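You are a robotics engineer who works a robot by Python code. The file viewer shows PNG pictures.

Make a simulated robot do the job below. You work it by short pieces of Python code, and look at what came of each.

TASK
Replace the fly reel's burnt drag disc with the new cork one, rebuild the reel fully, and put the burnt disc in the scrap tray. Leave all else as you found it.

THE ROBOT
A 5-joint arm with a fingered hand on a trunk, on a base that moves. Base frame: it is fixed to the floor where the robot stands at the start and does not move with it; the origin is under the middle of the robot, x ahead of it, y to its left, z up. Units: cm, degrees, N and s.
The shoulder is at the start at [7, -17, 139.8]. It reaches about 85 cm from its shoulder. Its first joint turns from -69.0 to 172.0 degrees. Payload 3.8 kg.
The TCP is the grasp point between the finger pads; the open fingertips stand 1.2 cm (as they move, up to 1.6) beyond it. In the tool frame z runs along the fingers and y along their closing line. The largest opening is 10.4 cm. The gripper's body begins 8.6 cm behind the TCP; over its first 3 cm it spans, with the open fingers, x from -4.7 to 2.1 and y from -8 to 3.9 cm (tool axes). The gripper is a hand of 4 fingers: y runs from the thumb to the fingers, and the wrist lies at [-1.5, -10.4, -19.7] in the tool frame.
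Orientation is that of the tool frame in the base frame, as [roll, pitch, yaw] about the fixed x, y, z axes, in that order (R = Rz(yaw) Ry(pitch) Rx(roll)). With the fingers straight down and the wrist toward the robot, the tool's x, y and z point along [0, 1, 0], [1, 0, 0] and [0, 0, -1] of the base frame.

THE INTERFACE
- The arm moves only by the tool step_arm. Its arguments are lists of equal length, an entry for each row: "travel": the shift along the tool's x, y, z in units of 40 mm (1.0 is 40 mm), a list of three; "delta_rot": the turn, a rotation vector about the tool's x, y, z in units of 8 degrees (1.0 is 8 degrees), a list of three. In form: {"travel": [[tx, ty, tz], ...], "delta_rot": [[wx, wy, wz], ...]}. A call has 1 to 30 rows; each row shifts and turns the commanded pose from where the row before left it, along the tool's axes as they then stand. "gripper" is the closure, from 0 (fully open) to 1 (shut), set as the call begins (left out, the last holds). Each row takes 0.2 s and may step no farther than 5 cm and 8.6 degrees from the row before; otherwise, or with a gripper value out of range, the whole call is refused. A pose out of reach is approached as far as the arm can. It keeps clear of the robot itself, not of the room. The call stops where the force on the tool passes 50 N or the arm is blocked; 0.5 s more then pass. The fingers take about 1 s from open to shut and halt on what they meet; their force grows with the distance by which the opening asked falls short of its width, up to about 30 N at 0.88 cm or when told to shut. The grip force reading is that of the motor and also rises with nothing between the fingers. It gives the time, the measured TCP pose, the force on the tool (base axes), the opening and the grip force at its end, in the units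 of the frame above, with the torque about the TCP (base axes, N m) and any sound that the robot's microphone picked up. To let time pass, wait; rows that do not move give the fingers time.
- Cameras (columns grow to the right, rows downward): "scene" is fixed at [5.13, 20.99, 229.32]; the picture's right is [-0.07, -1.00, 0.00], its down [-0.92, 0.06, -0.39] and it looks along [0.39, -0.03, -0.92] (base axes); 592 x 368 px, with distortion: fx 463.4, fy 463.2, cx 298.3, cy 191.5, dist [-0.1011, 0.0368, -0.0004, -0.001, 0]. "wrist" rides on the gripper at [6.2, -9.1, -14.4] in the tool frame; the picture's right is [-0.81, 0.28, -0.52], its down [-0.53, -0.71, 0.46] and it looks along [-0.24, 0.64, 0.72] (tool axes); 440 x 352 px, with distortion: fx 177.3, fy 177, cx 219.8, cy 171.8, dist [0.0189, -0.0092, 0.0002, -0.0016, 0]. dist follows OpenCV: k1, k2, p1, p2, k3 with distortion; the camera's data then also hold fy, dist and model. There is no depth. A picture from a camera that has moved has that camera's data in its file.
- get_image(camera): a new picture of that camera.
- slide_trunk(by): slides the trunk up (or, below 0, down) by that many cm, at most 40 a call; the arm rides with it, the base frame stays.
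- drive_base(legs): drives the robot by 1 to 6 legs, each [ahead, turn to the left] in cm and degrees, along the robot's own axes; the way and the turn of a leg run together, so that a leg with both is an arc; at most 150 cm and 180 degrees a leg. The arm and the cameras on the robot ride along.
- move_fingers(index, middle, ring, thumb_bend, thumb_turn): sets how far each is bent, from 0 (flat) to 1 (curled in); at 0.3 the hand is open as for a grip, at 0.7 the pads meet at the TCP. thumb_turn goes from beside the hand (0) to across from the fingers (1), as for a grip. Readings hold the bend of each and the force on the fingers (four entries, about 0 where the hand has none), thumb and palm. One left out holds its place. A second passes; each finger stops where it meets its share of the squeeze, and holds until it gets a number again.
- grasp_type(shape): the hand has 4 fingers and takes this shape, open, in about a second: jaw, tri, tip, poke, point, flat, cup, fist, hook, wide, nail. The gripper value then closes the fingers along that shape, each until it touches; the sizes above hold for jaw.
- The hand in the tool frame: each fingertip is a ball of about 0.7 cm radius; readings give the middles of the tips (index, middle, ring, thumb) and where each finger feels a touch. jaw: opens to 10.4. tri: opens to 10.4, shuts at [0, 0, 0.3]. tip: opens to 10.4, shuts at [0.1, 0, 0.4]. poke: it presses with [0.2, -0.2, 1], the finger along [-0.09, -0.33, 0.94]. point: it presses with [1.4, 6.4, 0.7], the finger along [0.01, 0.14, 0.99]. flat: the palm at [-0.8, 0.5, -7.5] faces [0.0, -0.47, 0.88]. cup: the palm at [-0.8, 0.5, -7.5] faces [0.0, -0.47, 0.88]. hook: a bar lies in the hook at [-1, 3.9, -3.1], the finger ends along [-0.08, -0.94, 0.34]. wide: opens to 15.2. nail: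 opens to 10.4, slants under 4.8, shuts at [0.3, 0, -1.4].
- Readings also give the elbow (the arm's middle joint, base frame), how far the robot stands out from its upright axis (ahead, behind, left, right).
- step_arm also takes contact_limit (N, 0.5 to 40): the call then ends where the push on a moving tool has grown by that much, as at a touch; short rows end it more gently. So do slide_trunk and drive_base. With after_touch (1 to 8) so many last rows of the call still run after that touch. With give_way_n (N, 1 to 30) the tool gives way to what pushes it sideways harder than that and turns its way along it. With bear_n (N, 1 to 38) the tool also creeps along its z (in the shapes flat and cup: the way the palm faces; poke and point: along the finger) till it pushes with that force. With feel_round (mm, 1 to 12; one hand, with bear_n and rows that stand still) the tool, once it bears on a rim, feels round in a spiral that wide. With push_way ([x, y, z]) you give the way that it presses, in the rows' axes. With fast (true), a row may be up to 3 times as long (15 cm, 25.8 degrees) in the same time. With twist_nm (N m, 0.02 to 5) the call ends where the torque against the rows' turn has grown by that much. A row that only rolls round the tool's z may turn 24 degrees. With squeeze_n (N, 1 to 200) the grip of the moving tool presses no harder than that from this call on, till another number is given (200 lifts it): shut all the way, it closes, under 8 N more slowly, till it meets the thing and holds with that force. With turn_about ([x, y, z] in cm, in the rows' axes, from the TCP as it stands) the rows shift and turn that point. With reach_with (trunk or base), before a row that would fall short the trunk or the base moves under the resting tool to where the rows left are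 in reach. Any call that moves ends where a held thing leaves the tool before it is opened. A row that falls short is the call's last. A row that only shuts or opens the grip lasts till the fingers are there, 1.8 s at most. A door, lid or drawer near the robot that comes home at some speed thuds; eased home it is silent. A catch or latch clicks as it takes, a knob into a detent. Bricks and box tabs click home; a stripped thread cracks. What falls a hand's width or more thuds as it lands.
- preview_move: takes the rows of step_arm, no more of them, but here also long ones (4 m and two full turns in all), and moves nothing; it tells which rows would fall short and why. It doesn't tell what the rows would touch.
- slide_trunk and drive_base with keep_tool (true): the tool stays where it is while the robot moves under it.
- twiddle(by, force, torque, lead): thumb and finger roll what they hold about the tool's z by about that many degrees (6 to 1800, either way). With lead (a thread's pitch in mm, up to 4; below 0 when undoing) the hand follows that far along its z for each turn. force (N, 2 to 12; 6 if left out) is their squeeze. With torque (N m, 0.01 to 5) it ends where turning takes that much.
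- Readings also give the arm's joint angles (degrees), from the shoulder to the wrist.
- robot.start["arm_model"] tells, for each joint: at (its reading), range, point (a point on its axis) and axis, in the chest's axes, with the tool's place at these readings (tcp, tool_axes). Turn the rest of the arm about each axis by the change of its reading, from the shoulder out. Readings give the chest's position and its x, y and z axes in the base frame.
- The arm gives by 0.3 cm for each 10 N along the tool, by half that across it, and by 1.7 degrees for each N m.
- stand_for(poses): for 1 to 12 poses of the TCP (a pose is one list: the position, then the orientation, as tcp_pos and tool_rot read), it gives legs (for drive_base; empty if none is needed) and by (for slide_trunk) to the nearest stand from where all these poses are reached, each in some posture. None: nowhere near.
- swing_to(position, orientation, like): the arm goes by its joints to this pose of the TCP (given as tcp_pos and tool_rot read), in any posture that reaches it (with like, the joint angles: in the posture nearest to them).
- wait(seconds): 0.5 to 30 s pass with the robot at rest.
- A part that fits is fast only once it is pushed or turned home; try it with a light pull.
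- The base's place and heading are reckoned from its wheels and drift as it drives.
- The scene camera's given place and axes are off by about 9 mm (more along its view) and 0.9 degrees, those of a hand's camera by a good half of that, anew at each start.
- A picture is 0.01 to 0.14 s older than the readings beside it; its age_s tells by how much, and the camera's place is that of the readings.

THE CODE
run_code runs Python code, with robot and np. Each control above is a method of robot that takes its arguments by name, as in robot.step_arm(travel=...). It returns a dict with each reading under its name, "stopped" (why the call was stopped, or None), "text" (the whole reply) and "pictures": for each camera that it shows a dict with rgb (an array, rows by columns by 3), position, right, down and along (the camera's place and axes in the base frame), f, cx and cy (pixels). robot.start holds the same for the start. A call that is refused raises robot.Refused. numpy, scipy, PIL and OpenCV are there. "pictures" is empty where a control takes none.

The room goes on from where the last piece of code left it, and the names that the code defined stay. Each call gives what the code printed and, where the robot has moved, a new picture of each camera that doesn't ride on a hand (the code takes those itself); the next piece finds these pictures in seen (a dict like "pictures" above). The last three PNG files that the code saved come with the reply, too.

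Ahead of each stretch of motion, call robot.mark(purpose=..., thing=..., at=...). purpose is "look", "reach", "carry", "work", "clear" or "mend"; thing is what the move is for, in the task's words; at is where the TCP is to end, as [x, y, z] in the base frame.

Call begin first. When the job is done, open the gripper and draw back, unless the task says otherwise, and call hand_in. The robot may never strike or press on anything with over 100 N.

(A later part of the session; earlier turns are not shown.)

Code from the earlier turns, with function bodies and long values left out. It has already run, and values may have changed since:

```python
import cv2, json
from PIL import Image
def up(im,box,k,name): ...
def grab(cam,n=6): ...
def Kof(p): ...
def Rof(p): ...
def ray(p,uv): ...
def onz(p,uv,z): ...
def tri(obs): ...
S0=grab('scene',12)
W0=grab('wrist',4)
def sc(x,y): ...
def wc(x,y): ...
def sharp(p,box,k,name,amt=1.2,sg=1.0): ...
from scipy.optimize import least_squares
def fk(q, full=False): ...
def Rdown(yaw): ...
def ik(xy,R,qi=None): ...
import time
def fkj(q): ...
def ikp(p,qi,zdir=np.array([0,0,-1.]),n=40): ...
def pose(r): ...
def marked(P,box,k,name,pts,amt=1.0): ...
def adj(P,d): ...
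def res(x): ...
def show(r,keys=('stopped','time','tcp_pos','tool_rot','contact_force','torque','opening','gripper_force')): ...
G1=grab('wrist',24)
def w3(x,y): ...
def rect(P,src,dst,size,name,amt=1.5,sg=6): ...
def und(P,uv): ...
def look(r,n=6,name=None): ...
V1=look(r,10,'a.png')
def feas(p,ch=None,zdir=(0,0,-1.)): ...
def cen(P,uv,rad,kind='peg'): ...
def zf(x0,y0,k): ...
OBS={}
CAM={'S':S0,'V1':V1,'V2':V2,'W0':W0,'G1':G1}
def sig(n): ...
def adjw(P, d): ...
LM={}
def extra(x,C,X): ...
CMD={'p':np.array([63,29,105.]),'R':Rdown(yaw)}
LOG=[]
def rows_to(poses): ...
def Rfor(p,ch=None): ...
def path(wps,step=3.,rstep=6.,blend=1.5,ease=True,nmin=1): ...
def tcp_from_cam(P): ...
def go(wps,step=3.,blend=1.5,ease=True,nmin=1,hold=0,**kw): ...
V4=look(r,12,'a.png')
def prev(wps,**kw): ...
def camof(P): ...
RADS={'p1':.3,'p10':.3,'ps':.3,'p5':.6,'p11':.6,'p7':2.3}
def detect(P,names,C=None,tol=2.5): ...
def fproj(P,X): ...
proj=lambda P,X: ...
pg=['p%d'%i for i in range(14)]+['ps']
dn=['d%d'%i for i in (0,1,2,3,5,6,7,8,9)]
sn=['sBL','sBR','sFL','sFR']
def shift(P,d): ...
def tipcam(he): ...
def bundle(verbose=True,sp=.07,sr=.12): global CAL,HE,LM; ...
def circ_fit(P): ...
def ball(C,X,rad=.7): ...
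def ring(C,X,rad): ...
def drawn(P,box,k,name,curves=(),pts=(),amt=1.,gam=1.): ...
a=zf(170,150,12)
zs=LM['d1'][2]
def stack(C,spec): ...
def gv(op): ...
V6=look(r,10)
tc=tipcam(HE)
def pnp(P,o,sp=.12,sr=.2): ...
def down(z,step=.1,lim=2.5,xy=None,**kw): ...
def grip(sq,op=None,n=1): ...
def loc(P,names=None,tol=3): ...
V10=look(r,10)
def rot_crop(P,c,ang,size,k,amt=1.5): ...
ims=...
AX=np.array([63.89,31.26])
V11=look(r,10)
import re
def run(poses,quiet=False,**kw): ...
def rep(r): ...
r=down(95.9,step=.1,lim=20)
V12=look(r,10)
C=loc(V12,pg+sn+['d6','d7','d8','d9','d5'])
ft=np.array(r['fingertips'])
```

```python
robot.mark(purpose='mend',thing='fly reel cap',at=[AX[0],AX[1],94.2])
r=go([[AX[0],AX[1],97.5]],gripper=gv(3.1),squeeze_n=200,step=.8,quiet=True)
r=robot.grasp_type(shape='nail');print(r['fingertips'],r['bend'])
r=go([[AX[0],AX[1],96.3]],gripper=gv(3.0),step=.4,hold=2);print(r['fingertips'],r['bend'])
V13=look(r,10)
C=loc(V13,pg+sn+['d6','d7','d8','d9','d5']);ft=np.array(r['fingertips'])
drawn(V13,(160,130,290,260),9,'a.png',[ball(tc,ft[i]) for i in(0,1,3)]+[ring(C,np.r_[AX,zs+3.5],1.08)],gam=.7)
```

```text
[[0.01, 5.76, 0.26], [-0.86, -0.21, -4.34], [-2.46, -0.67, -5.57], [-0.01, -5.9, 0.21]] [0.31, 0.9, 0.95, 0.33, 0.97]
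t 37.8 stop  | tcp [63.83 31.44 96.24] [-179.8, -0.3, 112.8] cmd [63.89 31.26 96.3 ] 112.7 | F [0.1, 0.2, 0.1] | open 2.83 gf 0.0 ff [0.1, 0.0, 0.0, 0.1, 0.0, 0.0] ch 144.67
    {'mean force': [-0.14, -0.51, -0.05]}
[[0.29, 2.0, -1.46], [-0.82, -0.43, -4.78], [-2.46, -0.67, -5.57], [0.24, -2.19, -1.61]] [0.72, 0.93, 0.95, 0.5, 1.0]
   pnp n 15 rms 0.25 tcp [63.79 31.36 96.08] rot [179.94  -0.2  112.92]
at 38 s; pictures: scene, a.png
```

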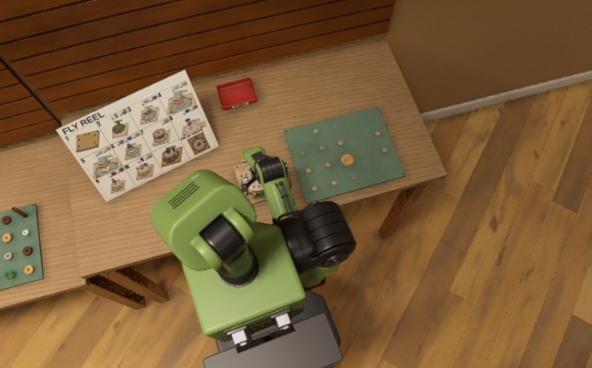

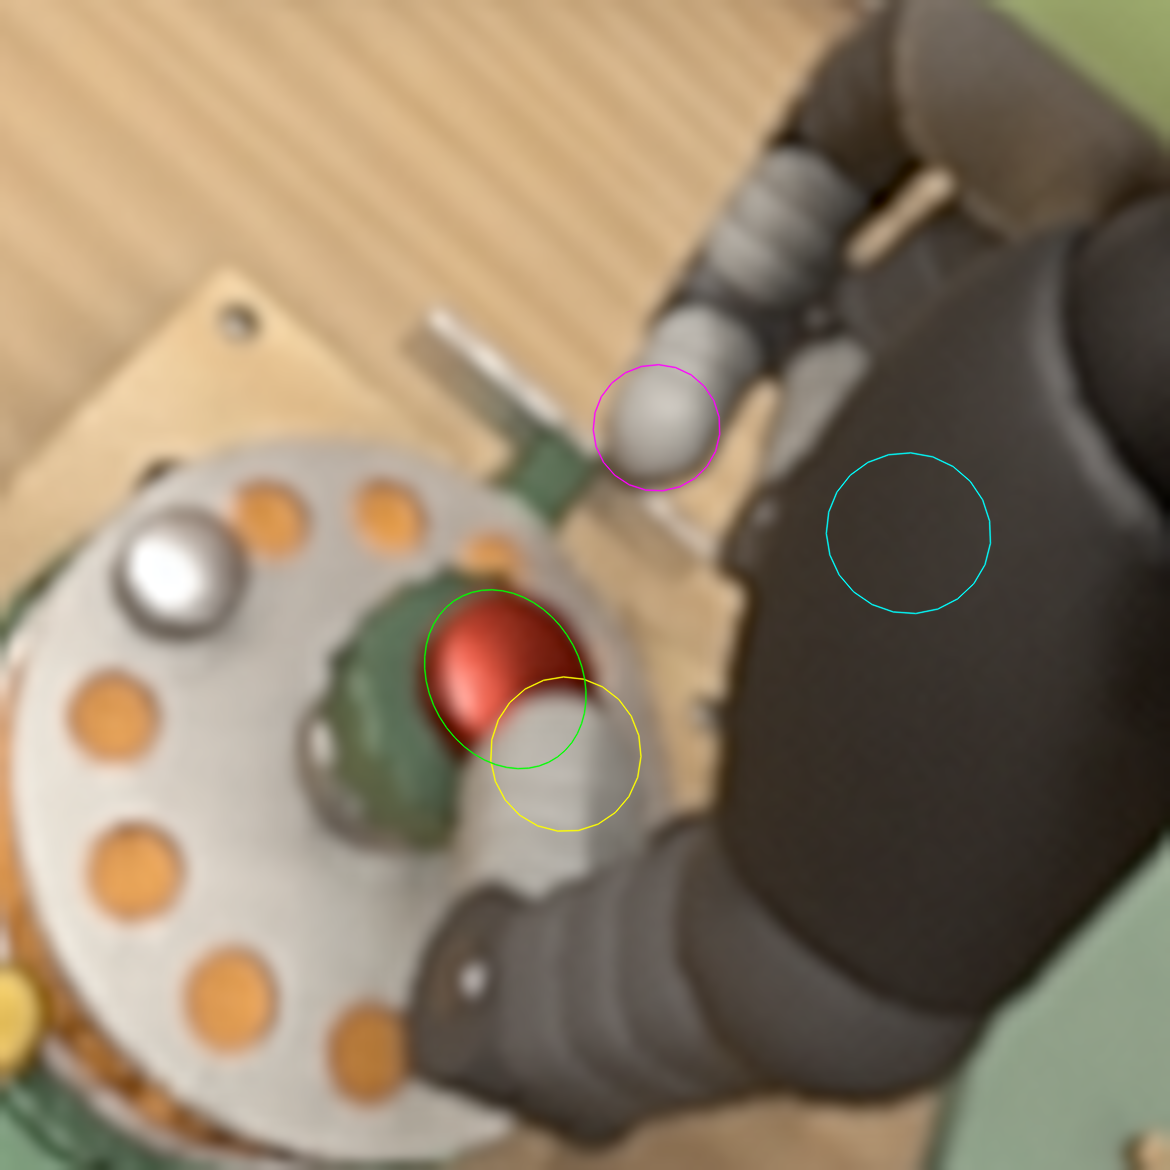

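```python
def tcp_for(xy,z,off):
    p=np.r_[xy,z]
    for _ in range(3): p=np.r_[xy,z]-Rfor(p)@np.r_[off,0]
    return p
NOFF=np.array([.27,-.05])
tp=tcp_for(AX,94.3,NOFF)
r=go([tp],step=.7,gripper=gv(2.65),quiet=True)
r=down(93.1,step=.1,lim=2.5);print(r['fingertips'])
V14=look(r,10)
C=loc(V14,pg+sn+['d6','d7','d8','d9']);ft=np.array(r['fingertips'])
drawn(V14,(160,130,290,260),9,'a.png',[ball(tc,ft[i]) for i in(0,3)]+[ring(C,np.r_[AX,zs+3.5],1.08)],gam=.7)
```

```text
t 41.6 stop stopped in row 11: the force on the tool changed by as much as was ask | tcp [63.91 30.96 93.53] [-179.8, -0.1, 112.1] cmd [64.04 31.03 93.53] 111.9 | F [0.6, -1.3, 1.6] | open 2.62 gf 0.1 ff [1.8, 0.1, 0.0, 0.0, 0.1, 0.1] ch 144.73
    {'touch': [[0.61, 1.64, -0.73], None, None, None]}
[[0.2, 2.02, -1.43], [-0.93, -0.46, -4.64], [-2.47, -0.68, -5.5], [0.22, -2.15, -1.45]]
   pnp n 12 rms 0.26 tcp [63.93 31.13 93.43] rot [ 1.7969e+02 -4.0000e-02  1.1220e+02]
at 42 s; pictures: scene, a.png
```

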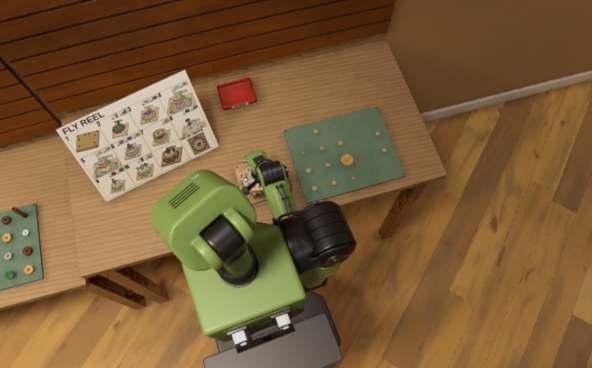

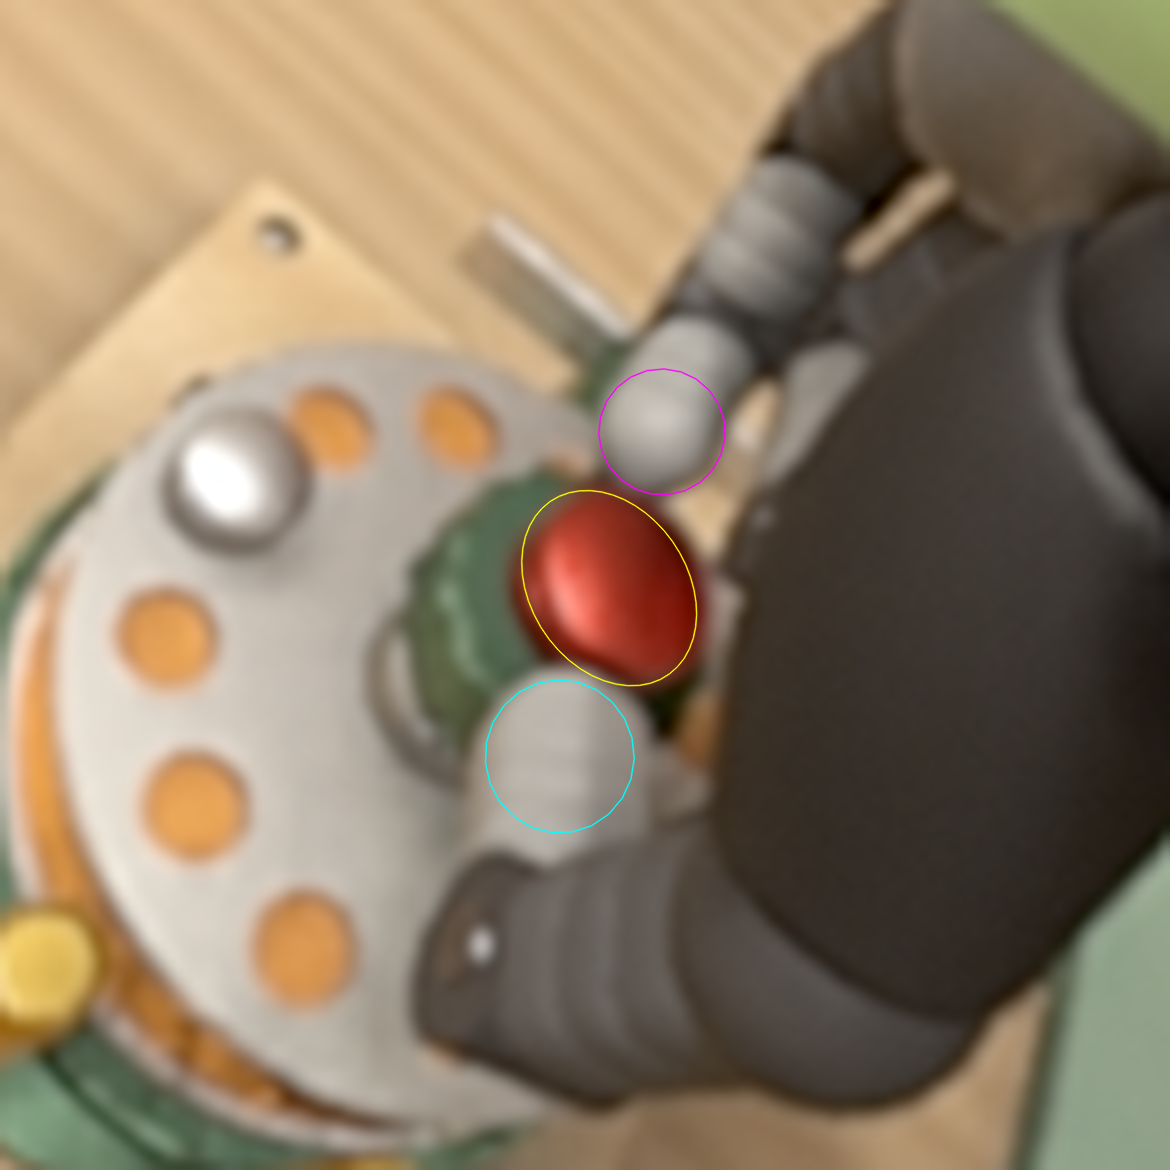

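```python
CMD['p'][2]=93.45
r=grip(15)
V15=look(r,10)
C=loc(V15,pg+sn+['d6','d7','d8','d9']);ft=np.array(r['fingertips'])
drawn(V15,(160,130,290,260),9,'a.png',[ball(tc,ft[i]) for i in(0,3)]+[ring(C,np.r_[AX,zs+3.5],1.08)],gam=.7)
```

```text
t 42.9 stop  | tcp [63.88 30.96 93.56] [-179.8, -0.1, 112.1] cmd [64.04 31.03 93.45] 111.9 | F [2.5, -0.2, 4.0] | open 1.7 gf 14.9 ff [13.7, 0.0, 0.0, 0.1, 11.2, 0.0] ch 144.73
    {'mean force': [1.21, -0.27, 2.63], 'touch': [[0.09, 1.07, -0.93], None, None, [0.26, -1.01, -0.95]]}
   tips [[0.38, 1.55, -1.33], [-0.91, -0.46, -5.27], [-2.5, -0.69, -6.13], [0.4, -1.59, -1.5]]
   pnp n 13 rms 0.21 tcp [63.92 31.16 93.49] rot [ 1.7987e+02 -1.2000e-01  1.1221e+02]
at 43 s; pictures: scene, a.png
```

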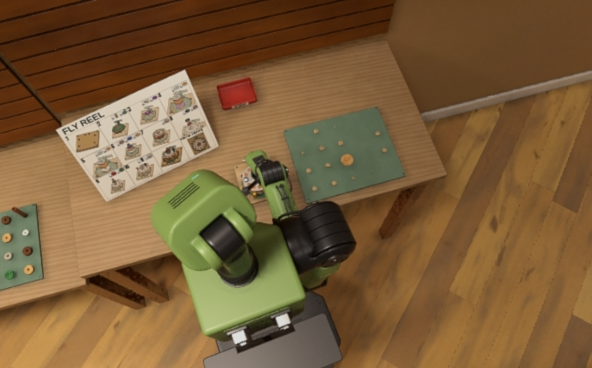

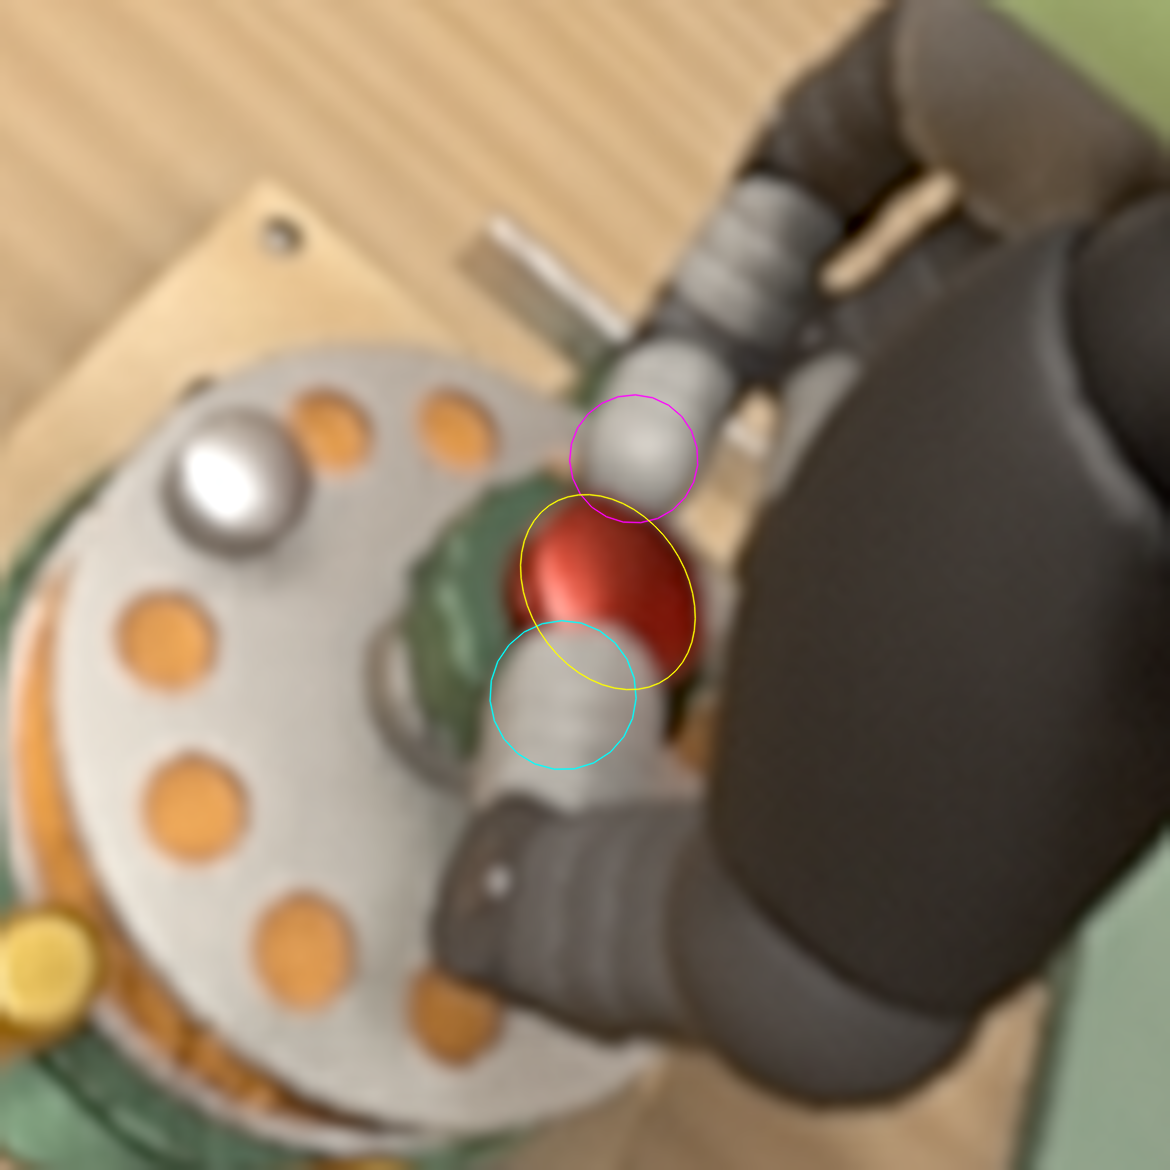

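```python
robot.mark(purpose='work',thing='fly reel cap',at=[64.04,31.03,95.5])
r=down(94.05,step=.1,lim=15);print(r['fingertips'])
V16=look(r,10)
C=loc(V16,pg+sn+['d6','d7','d8','d9']);ft=np.array(r['fingertips'])
drawn(V16,(160,130,290,260),9,'a.png',[ball(tc,ft[i]) for i in(0,3)]+[ring(C,np.r_[AX,zs+3.5],1.08)],gam=.7)
```

```text
t 44.5 stop  | tcp [63.98 31.1  94.03] [-179.7, -0.1, 112.2] cmd [64.04 31.03 94.05] 112.0 | F [0.8, 0.0, 0.0] | open 1.58 gf 15.1 ff [12.1, 0.0, 0.1, 0.0, 12.0, 0.0] ch 144.73
    {'touch': [[0.06, 1.02, -0.87], None, None, [0.42, -1.03, -1.02]]}
[[0.3, 1.46, -1.32], [-0.92, -0.23, -5.8], [-2.53, -0.48, -6.45], [0.38, -1.62, -1.47]]
   pnp n 13 rms 0.13 tcp [63.94 31.12 94.02] rot [-179.83   -0.2   112.19]
at 45 s; pictures: scene, a.png
```

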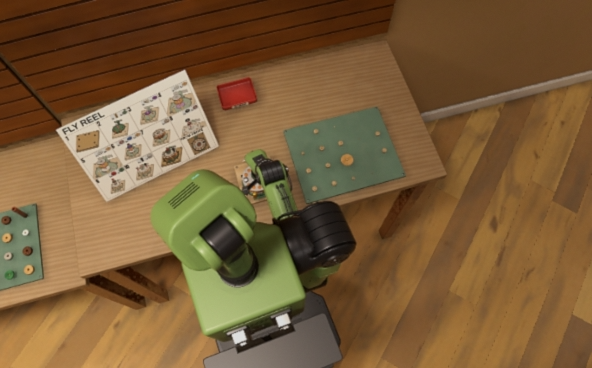

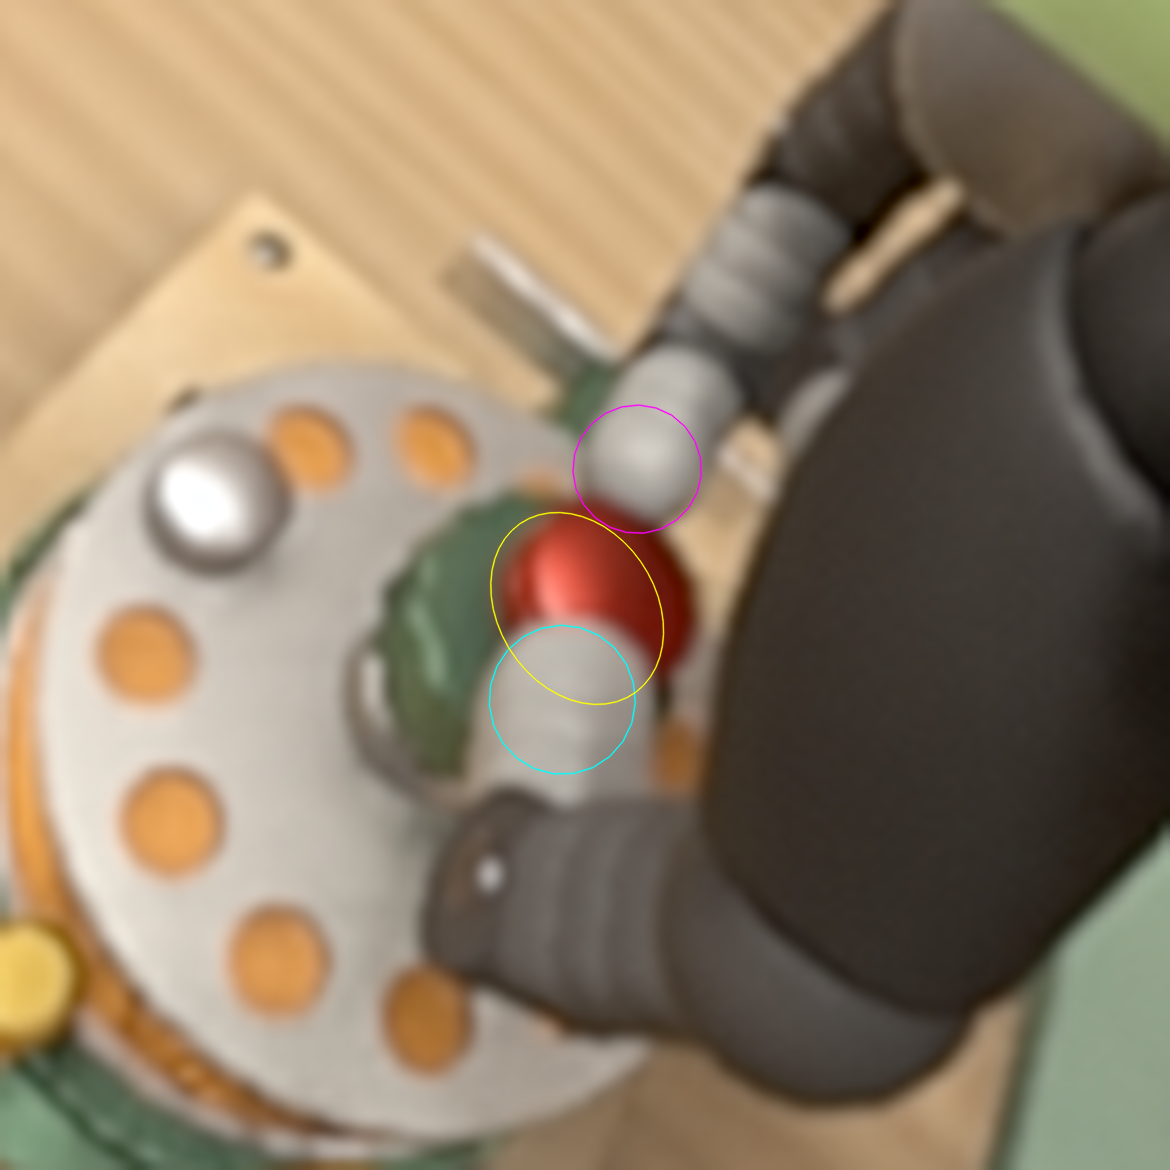

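```python
PARK={}
capxy=np.array([80.,17.])
tp=tcp_for(capxy,87.4,NOFF)
robot.mark(purpose='carry',thing='fly reel cap',at=[tp[0],tp[1],86.2])
wp=[CMD['p']+[0,0,3.2],np.r_[tp[:2],92],tp]
print(prev(wp))
r=go(wp,step=2.5)
V17=look(r,12)
C=loc(V17,tol=4)
marked(V17,(0,0,440,352),3,'a.png',list(V17['o'].values()))
```

```text
every row is in reach
fingertips at the last pose, as now bent (base frame): [[81.4, 17.0, 88.6], [79.5, 16.0, 93.2], [79.2, 14.4, 93.9], [78.3, 17.4, 88.9]]
t 48.0 stop  | tcp [80.03 16.86 87.54] [-179.5, -0.3, 84.9] cmd [80.03 16.73 87.4 ] 85.1 | F [0.0, -1.0, 0.0] | open 1.59 gf 15.0 ff [12.5, 0.0, 0.0, 0.0, 12.5, 0.0] ch 144.73
    {'touch': [[0.12, 0.99, -0.93], None, None, [0.42, -1.09, -1.15]]}
   pnp n 2 rms 0.13 tcp [80.16 16.92 87.44] rot [-179.62   -0.31   84.88]
at 48 s; pictures: scene, a.png
```

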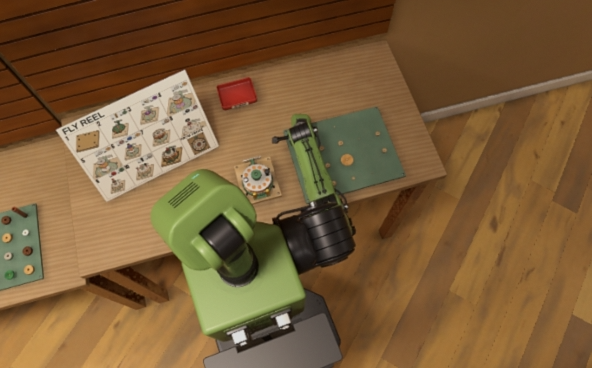

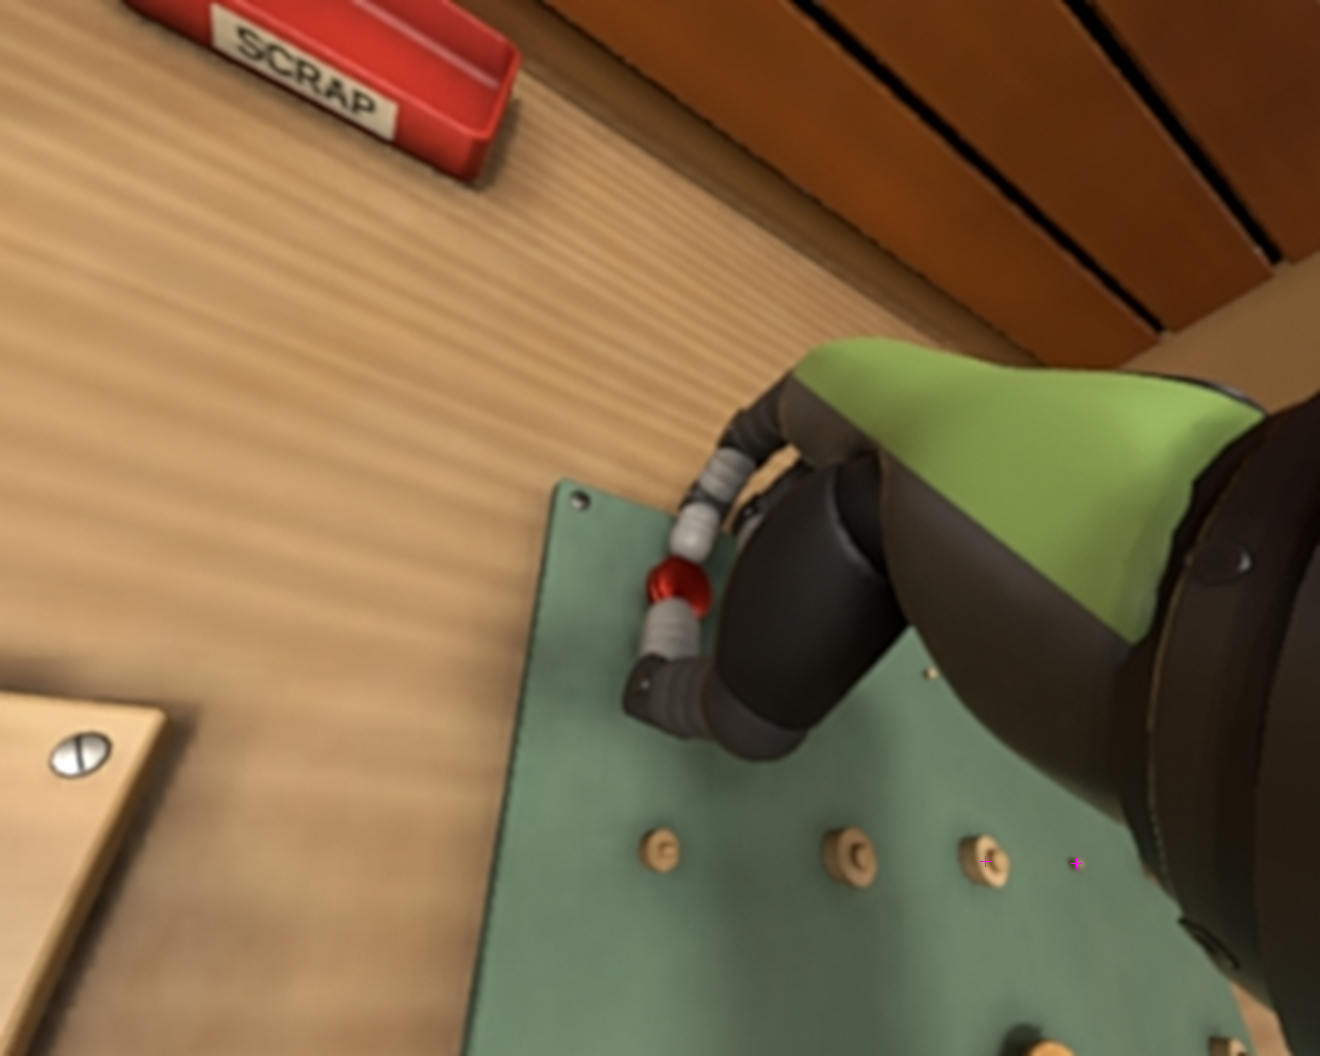

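```python
r=go([np.r_[CMD['p'][:2],86.8]],step=.6,quiet=True)
r=down(85.7,step=.1,lim=2.5);print(r['fingertips'])
V18=look(r,12)
C=camof(V18)
drawn(V18,(0,130,440,352),4,'a.png',[ring(C,LM[n],RADS.get(n,.85)) for n in ['p1','p3','p4','p5','ps','p7']]+[ring(C,LM[n],.4) for n in ['sBR','mBL']])
```

```text
t 50.6 stop stopped in row 6: the force on the tool changed by as much as was aske | tcp [79.88 16.82 86.38] [-179.7, -0.1, 85.4] cmd [80.03 16.73 86.38] 85.6 | F [0.3, 0.1, 0.3] | open 1.58 gf 15.5 ff [13.1, 0.0, 0.0, 0.0, 12.7, 0.0] ch 144.73
    {'touch': [[0.17, 0.98, -0.88], None, None, [0.41, -1.06, -1.13]]}
[[0.47, 1.51, -1.42], [-0.94, -0.17, -5.83], [-2.46, -0.38, -6.49], [0.42, -1.56, -1.48]]
at 51 s; pictures: scene, a.png
```

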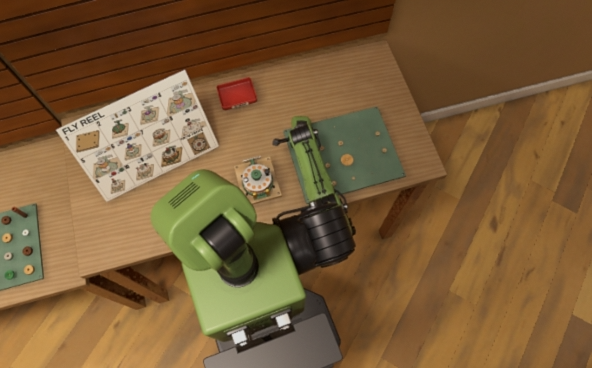

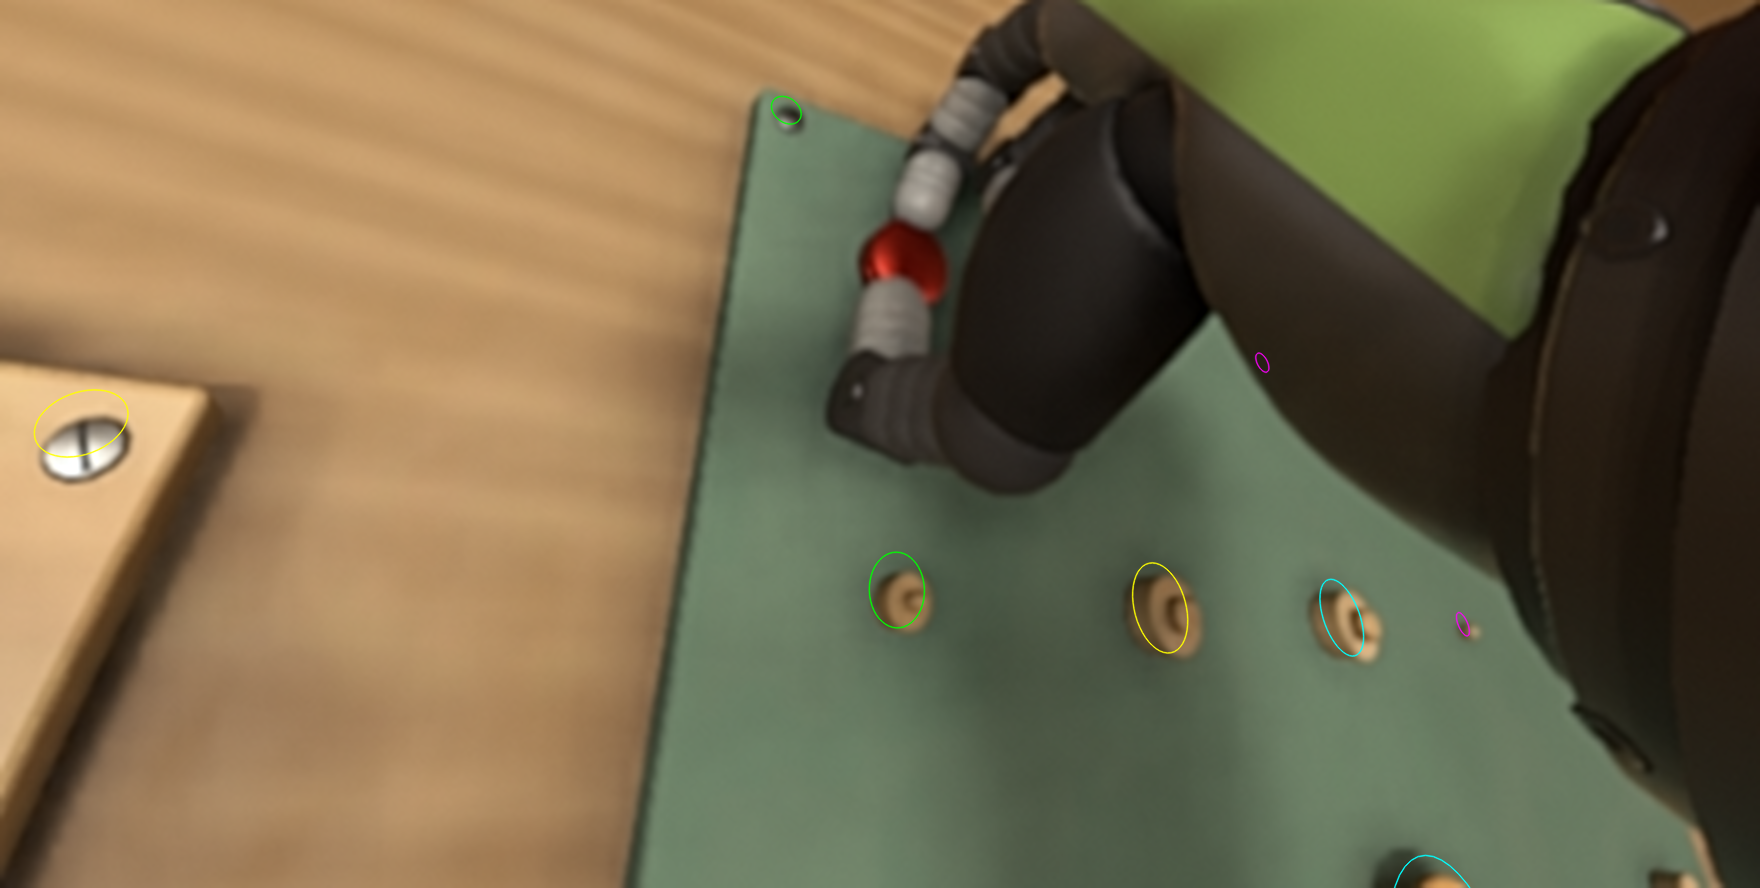

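```python
PARK['cap']={'p':CMD['p'].copy()}
def release(op,n=2,**kw):
    return run([(CMD['p'],CMD['R'])]*n,gripper=gv(op),squeeze_n=200,quiet=True,**kw)
robot.mark(purpose='clear',thing='fly reel cap',at=list(CMD['p']+[0,0,2]))
r=release(4.3);V19=look(r,8);print(r['opening'],r['fingertips'])
NOFF=np.array([.3,-.03])
tp=tcp_for(AX,96.0,NOFF)
robot.mark(purpose='reach',thing='fly reel drag knob',at=[tp[0],tp[1],93.0])
r=go([CMD['p']+[0,0,3],np.r_[tp[:2]+[4,-3.5],98],tp],step=3,blend=2.5);print(r['fingertips'])
V20=look(r,12)
C=loc(V20,pg+sn+['d6','d7','d8','d9']);ft=np.array(r['fingertips'])
drawn(V20,(160,130,290,260),9,'a.png',[ball(tc,ft[i]) for i in(0,3)]+[ring(C,np.r_[AX,94.15],1.7),ring(C,np.r_[AX,94.8],.4)],gam=.7)
sharp(V17,(0,150,440,352),4,'b.png')
sharp(V19,(180,130,290,260),8,'c.png')
```

```text
4.37 [[0.06, 2.91, -1.38], [-0.83, -0.4, -4.67], [-2.52, -0.68, -5.49], [0.07, -2.94, -1.48]]
t 54.9 stop  | tcp [63.94 30.92 95.89] [-179.9, 0.1, 112.2] cmd [64.03 30.99 96.  ] 112.1 | F [-1.0, -1.3, 0.2] | open 4.37 gf 0.0 ff [0.0, 0.0, 0.0, 0.0, 0.1, 0.1] ch 144.64
[[0.06, 2.91, -1.38], [-0.83, -0.4, -4.67], [-2.52, -0.68, -5.49], [0.07, -2.94, -1.48]]
   pnp n 16 rms 0.17 tcp [64.07 30.89 95.91] rot [-1.7996e+02  4.0000e-02  1.1216e+02]
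at 55 s; pictures: scene, a.png, b.png, c.png
```

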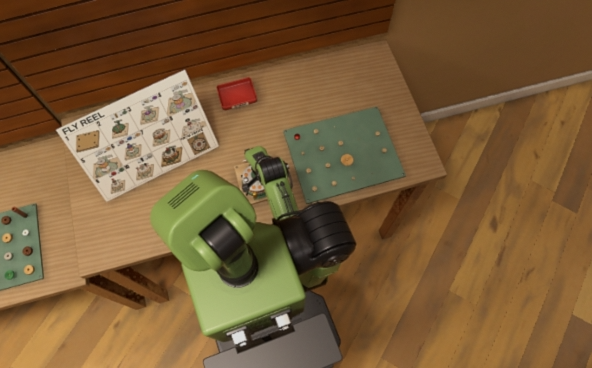

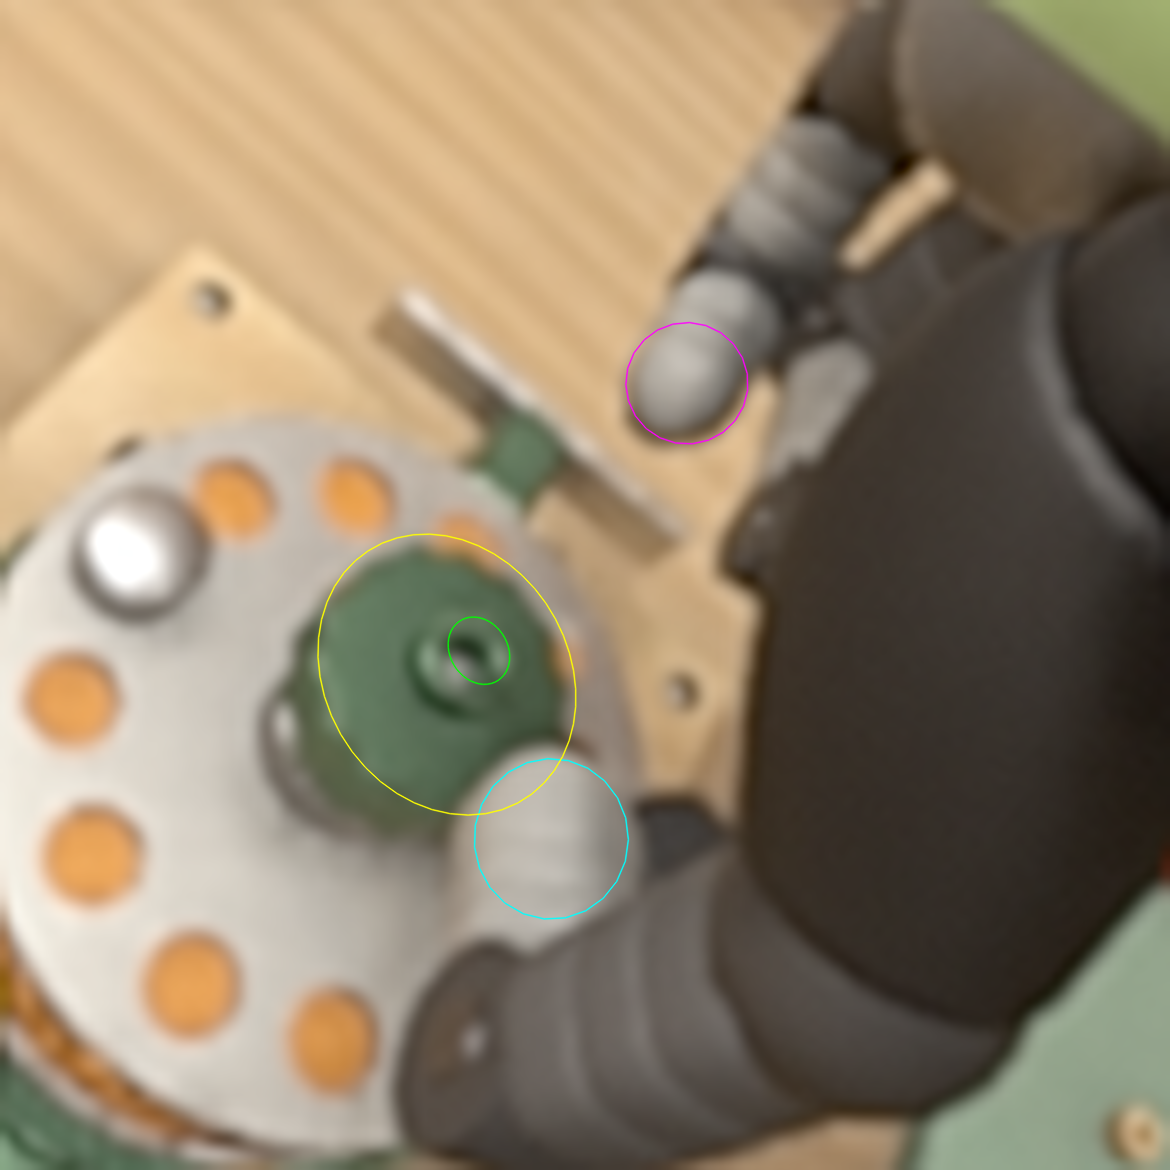

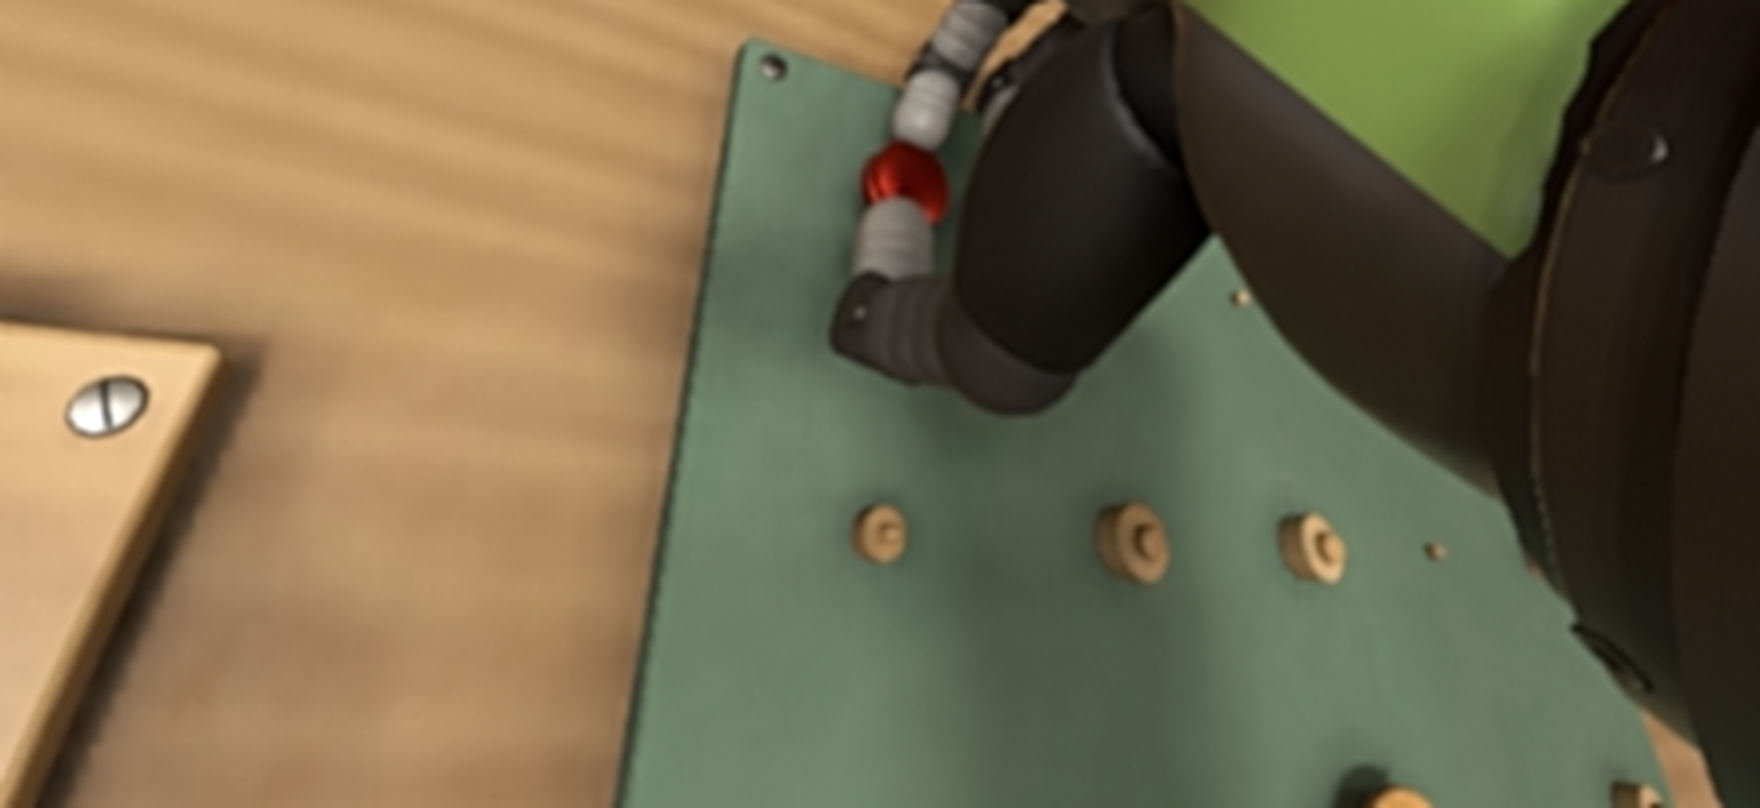

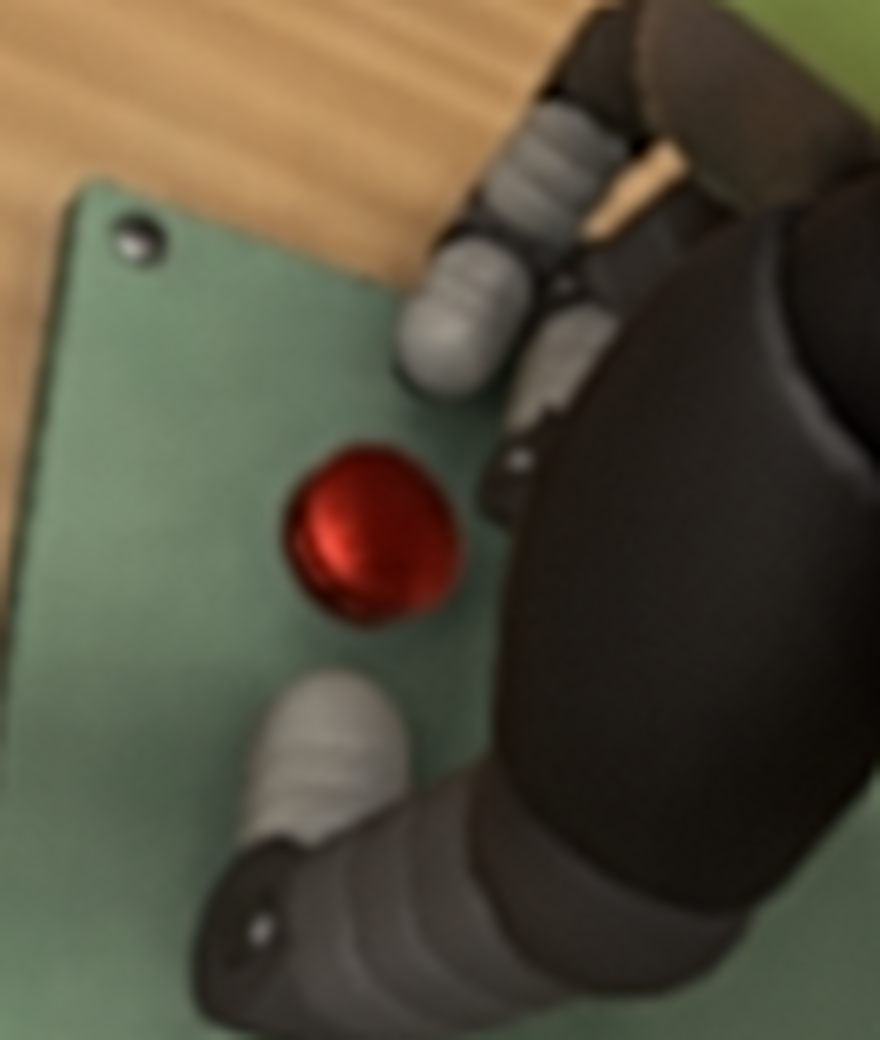

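```python
from scipy.optimize import minimize
from scipy.spatial import ConvexHull
TH=np.linspace(0,2*np.pi,40,endpoint=False);UC=np.c_[np.cos(TH),np.sin(TH),0*TH]
def sdpoly(poly,xx,yy):
    h=ConvexHull(poly).equations
    return (h[:,0,None,None]*xx+h[:,1,None,None]*yy+h[:,2,None,None]).max(0)
from scipy.special import erfc
def soft(sd,s): return .5*erfc(sd/(s*1.41421))
PEGD={n:(.8,.6,.3,.3) for n in pg}
PEGD.update(p5=(.5,.45,.2,.3),p11=(.5,.45,.2,.3))
def fitpeg(P,C,X,dim,free=False,psf=.85):
    uv=proj(C,X)[0];rr,h,pr,ph=dim
    allp=np.vstack([proj(C,X+rr*UC),proj(C,X+rr*UC-[0,0,h])]);x0,y0=np.floor(allp.min(0)-5).astype(int);x1,y1=np.ceil(allp.max(0)+6).astype(int)
    H,W=P['rgbf'].shape[:2]
    if x0<-2 or y0<-2 or x1>W+2 or y1>H+2:return None
    x0,y0,x1,y1=max(x0,0),max(y0,0),min(x1,W),min(y1,H)
    f=P['rgbf'][y0:y1,x0:x1];yy,xx=np.mgrid[y0:y1,x0:x1].astype(float)
    bd=np.r_[f[0],f[-1],f[:,0],f[:,-1]];k=np.median(bd[:,0]/bd[:,1])
    if k>.95 or np.percentile(bd[:,0]/bd[:,1],92)>k+.1:return None
    m=(f[...,0]-k*f[...,1]).ravel();g=f[...,1].ravel()
    def res(x):
        r_,h_,pr_,ph_,s=(x[2:7] if free else (rr,h,pr,ph,psf))
        t=proj(C,X+r_*UC)+x[:2];b=proj(C,X+r_*UC-[0,0,h_])+x[:2];pt=proj(C,X+pr_*.8*UC+[0,0,ph_])+x[:2];pb=proj(C,X+pr_*UC)+x[:2]
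        T=soft(sdpoly(t,xx,yy),s);A=soft(sdpoly(np.r_[t,b],xx,yy),s);Pn=soft(sdpoly(np.r_[pt,pb],xx,yy),s);Pt=soft(sdpoly(pt,xx,yy),s)
        dx,dy=(xx-uv[0])/8,(yy-uv[1])/8;Sd=A-T
        B=np.stack([T,T*dx,T*dy,Sd,Sd*dx,Sd*dy,Pn,Pt,np.ones_like(T)],-1).reshape(-1,9)
        c=np.linalg.solve(B.T@B+np.diag([0,1,1,0,.3,.3,.01,.01,0])+1e-6*np.eye(9),B.T@m);res.c=c
        return B@c-m
    d0=cen(P,uv,np.linalg.norm(allp-uv,axis=1).max()+3,'peg')-proj(C,X-[0,0,h*.25])[0]
    if not np.isfinite(d0).all():return None
    o=least_squares(res,np.r_[d0,[rr,h,pr,ph,psf] if free else []],diff_step=None,max_nfev=15)
    q=np.sqrt((o.fun**2).mean())/max(1,res.c[0])
    return uv+o.x[:2],q,o.x[2:]
for V,nm in((V17,'V17'),(V18,'V18'),(V20,'V20'),(V1,'V1')):
    C=CAL[nm] if nm in CAL else V.get('C',camof(V))
    for n in('p3','p4','p5','p9','p13'):
        with np.errstate(all='ignore'):
            try:o=fitpeg(V,C,LM[n]+[0,0,.1],PEGD[n],True)
            except Exception as e:o=None
        if o:print(nm,n,o[0].round(2),round(o[1],3),o[2].round(2))
```

```text
V17 p3 [330.07 286.48] 0.015 [0.71 0.7  0.41 0.48 1.56]
V17 p4 [285.22 285.06] 0.016 [0.71 0.7  0.48 0.59 1.73]
V17 p5 [220.77 282.86] 0.006 [0.41 0.62 0.37 0.13 1.48]
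V18 p3 [338.78 285.88] 0.017 [0.7  0.69 0.42 0.45 1.65]
V18 p4 [293.29 283.35] 0.019 [0.73 0.68 0.46 0.56 1.63]
V18 p5 [226.96 279.81] 0.013 [0.43 0.53 0.28 0.76 1.5 ]
V20 p3 [342.29 301.15] 0.012 [0.69 0.7  0.23 0.45 1.61]
V20 p4 [315.56 279.12] 0.013 [0.66 0.78 0.37 0.5  1.58]
V20 p5 [286.07 255.62] 0.013 [0.38 0.43 0.21 0.49 1.55]
V20 p9 [280.04 301.09] 0.011 [0.68 0.81 0.49 0.68 1.53]
V1 p3 [171.12 199.64] 0.01 [0.75 0.78 0.53 1.77 1.37]
V1 p4 [139.65 183.05] 0.01 [ 0.71  0.54 -0.46  1.57  1.52]
V1 p5 [105.01 164.81] 1.111 [ 0.35  0.39 -0.46 -0.17  1.41]
V1 p9 [ 75.94 194.23] 0.013 [0.74 0.2  0.31 0.22 1.4 ]
V1 p13 [ 36.36 234.81] 0.019 [0.75 0.69 0.35 0.18 1.33]
at 55 s; pictures: none, as the robot has not moved
```

```python
BIG=['p0','p2','p3','p4','p6','p8','p9','p12','p13']
for n in BIG:PEGD[n]=(.71,.7,.36,.45)
PEGD.update(p5=(.42,.55,.25,.4),p11=(.42,.55,.25,.4),p7=(2.2,.4,.3,.05))
FREE=set(BIG+['p5','p11','p7','p1','p10','ps'])
def screw(P,C,n):
    X=LM[n];uv=proj(C,X)[0];rr=.38 if n[0]=='s' else .3
    rad=np.linalg.norm(proj(C,X+rr*UC)-uv,axis=1).max()+2.5
    if not(rad+3<uv[0]<437-rad and rad+3<uv[1]<349-rad):return None
    f=P['rgbf'];H,W=f.shape[:2];yy,xx=np.mgrid[:H,:W]
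    a,b=(2,0) if n[0]=='s' else (2,1)
    u=uv.copy()
    for it in range(4):
        d=np.hypot(xx-u[0],yy-u[1]);rg=(d>rad)&(d<rad+1.5);ins=d<=rad+(1.5 if it<2 else 0)
        m=-(f[...,b]-f[...,a]);m=m-np.median(m[rg]);pk=np.percentile(m[ins],95)
        if pk<(25 if n[0]=='s' else 8) or np.median(f[...,b][rg]-f[...,a][rg])<(45 if n[0]=='s' else 15):return None
        w=np.clip((m/pk-.3)/.4,0,1)*ins;u=np.array([(w*xx).sum(),(w*yy).sum()])/w.sum()
    if np.percentile(m[rg],85)>.45*pk:return None
    return u
def detect2(P,C,names,tol=4):
    o={}
    for n in names:
        if (Rof(C)@(LM[n]-C['position']))[2]<3:continue
        with np.errstate(all='ignore'):
            try:
                if n in BIG or n in('p5','p11','p7'):
                    if n not in FREE:continue
                    q=fitpeg(P,C,LM[n],PEGD[n],psf=1.5);q=q[0] if q and q[1]<.04 else None
                elif n in sn or n[0]=='m': q=screw(P,C,n)
                else: q=detect(P,[n],C,tol).get(n)
            except Exception as e:q=None
        if q is not None and np.isfinite(q).all() and np.linalg.norm(q-proj(C,LM[n])[0])<tol:o[n]=q
    return o
for n in BIG:LM[n][2]=87.68
for n in('p5','p11'):LM[n][2]=87.5
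CAM.update(V6=V6,V13=V13,V17=V17,V18=V18,V20=V20,V10=V10,V16=V16)
for v in ['V1','V2','V3','V4','V5','V6','V10','V13','V16','V17','V18','V20']:
    P=CAM[v];C=CAL[v] if v in CAL else (camof(P) if v in('V17','V18') else P['C'])
    o=detect2(P,C,pg+sn,tol=8 if v in('V17','V18') else 3)
    if v in OBS:
        OBS[v]={n:u for n,u in OBS[v].items() if n not in pg and n not in sn}
    else: OBS[v]={n:u for n,u in P.get('o',{}).items() if n[0]=='d'}
    OBS[v].update(o);print(v,list(o))
a=zf(0,150,4);OBS['V17'].update(mBL=a(773,68),trFR=w3(490,137),trBR=w3(518,56));a=zf(0,130,4);OBS['V18'].update(mBL=a(789,117))
for v,P in(('S',S0),('W0',W0)):
    for n in BIG+['p5','p11','p7']:
        if n in OBS[v]:
            X=LM[n];OBS[v][n]=OBS[v][n]+proj(CAL[v],X)[0]-proj(CAL[v],X-[0,0,.15])[0]
def extra(x,C,X): return [np.array([(X['mBL'][2]-87.05)/.12])]
t0=time.time();f=bundle();print(time.time()-t0)
print('spool centre',circ_fit(np.array([LM[n] for n in dn])))
```

```text
V1 ['p0', 'p1', 'p3', 'p4', 'p5', 'p7', 'p8', 'p9', 'p10', 'p11', 'p12', 'p13', 'ps']
V2 ['p1', 'p3', 'p4', 'p7', 'p8', 'p9', 'p13', 'ps', 'sFL', 'sFR']
V3 ['p1', 'p3', 'p4', 'p5', 'p8', 'p9', 'ps', 'sFL', 'sFR']
V4 ['p1', 'p3', 'p4', 'p5', 'p9', 'sFL', 'sFR']
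V5 ['p1', 'p3', 'p4', 'p5', 'p8', 'p9', 'ps', 'sBL', 'sFL', 'sFR']
Traceback (most recent call last):
  File "code36", line 37, in <module>
    P=CAM[v];C=CAL[v] if v in CAL else (camof(P) if v in('V17','V18') else P['C'])
                                                                           ~^^^^^
KeyError: 'C'
at 55 s; pictures: none, as the robot has not moved
```

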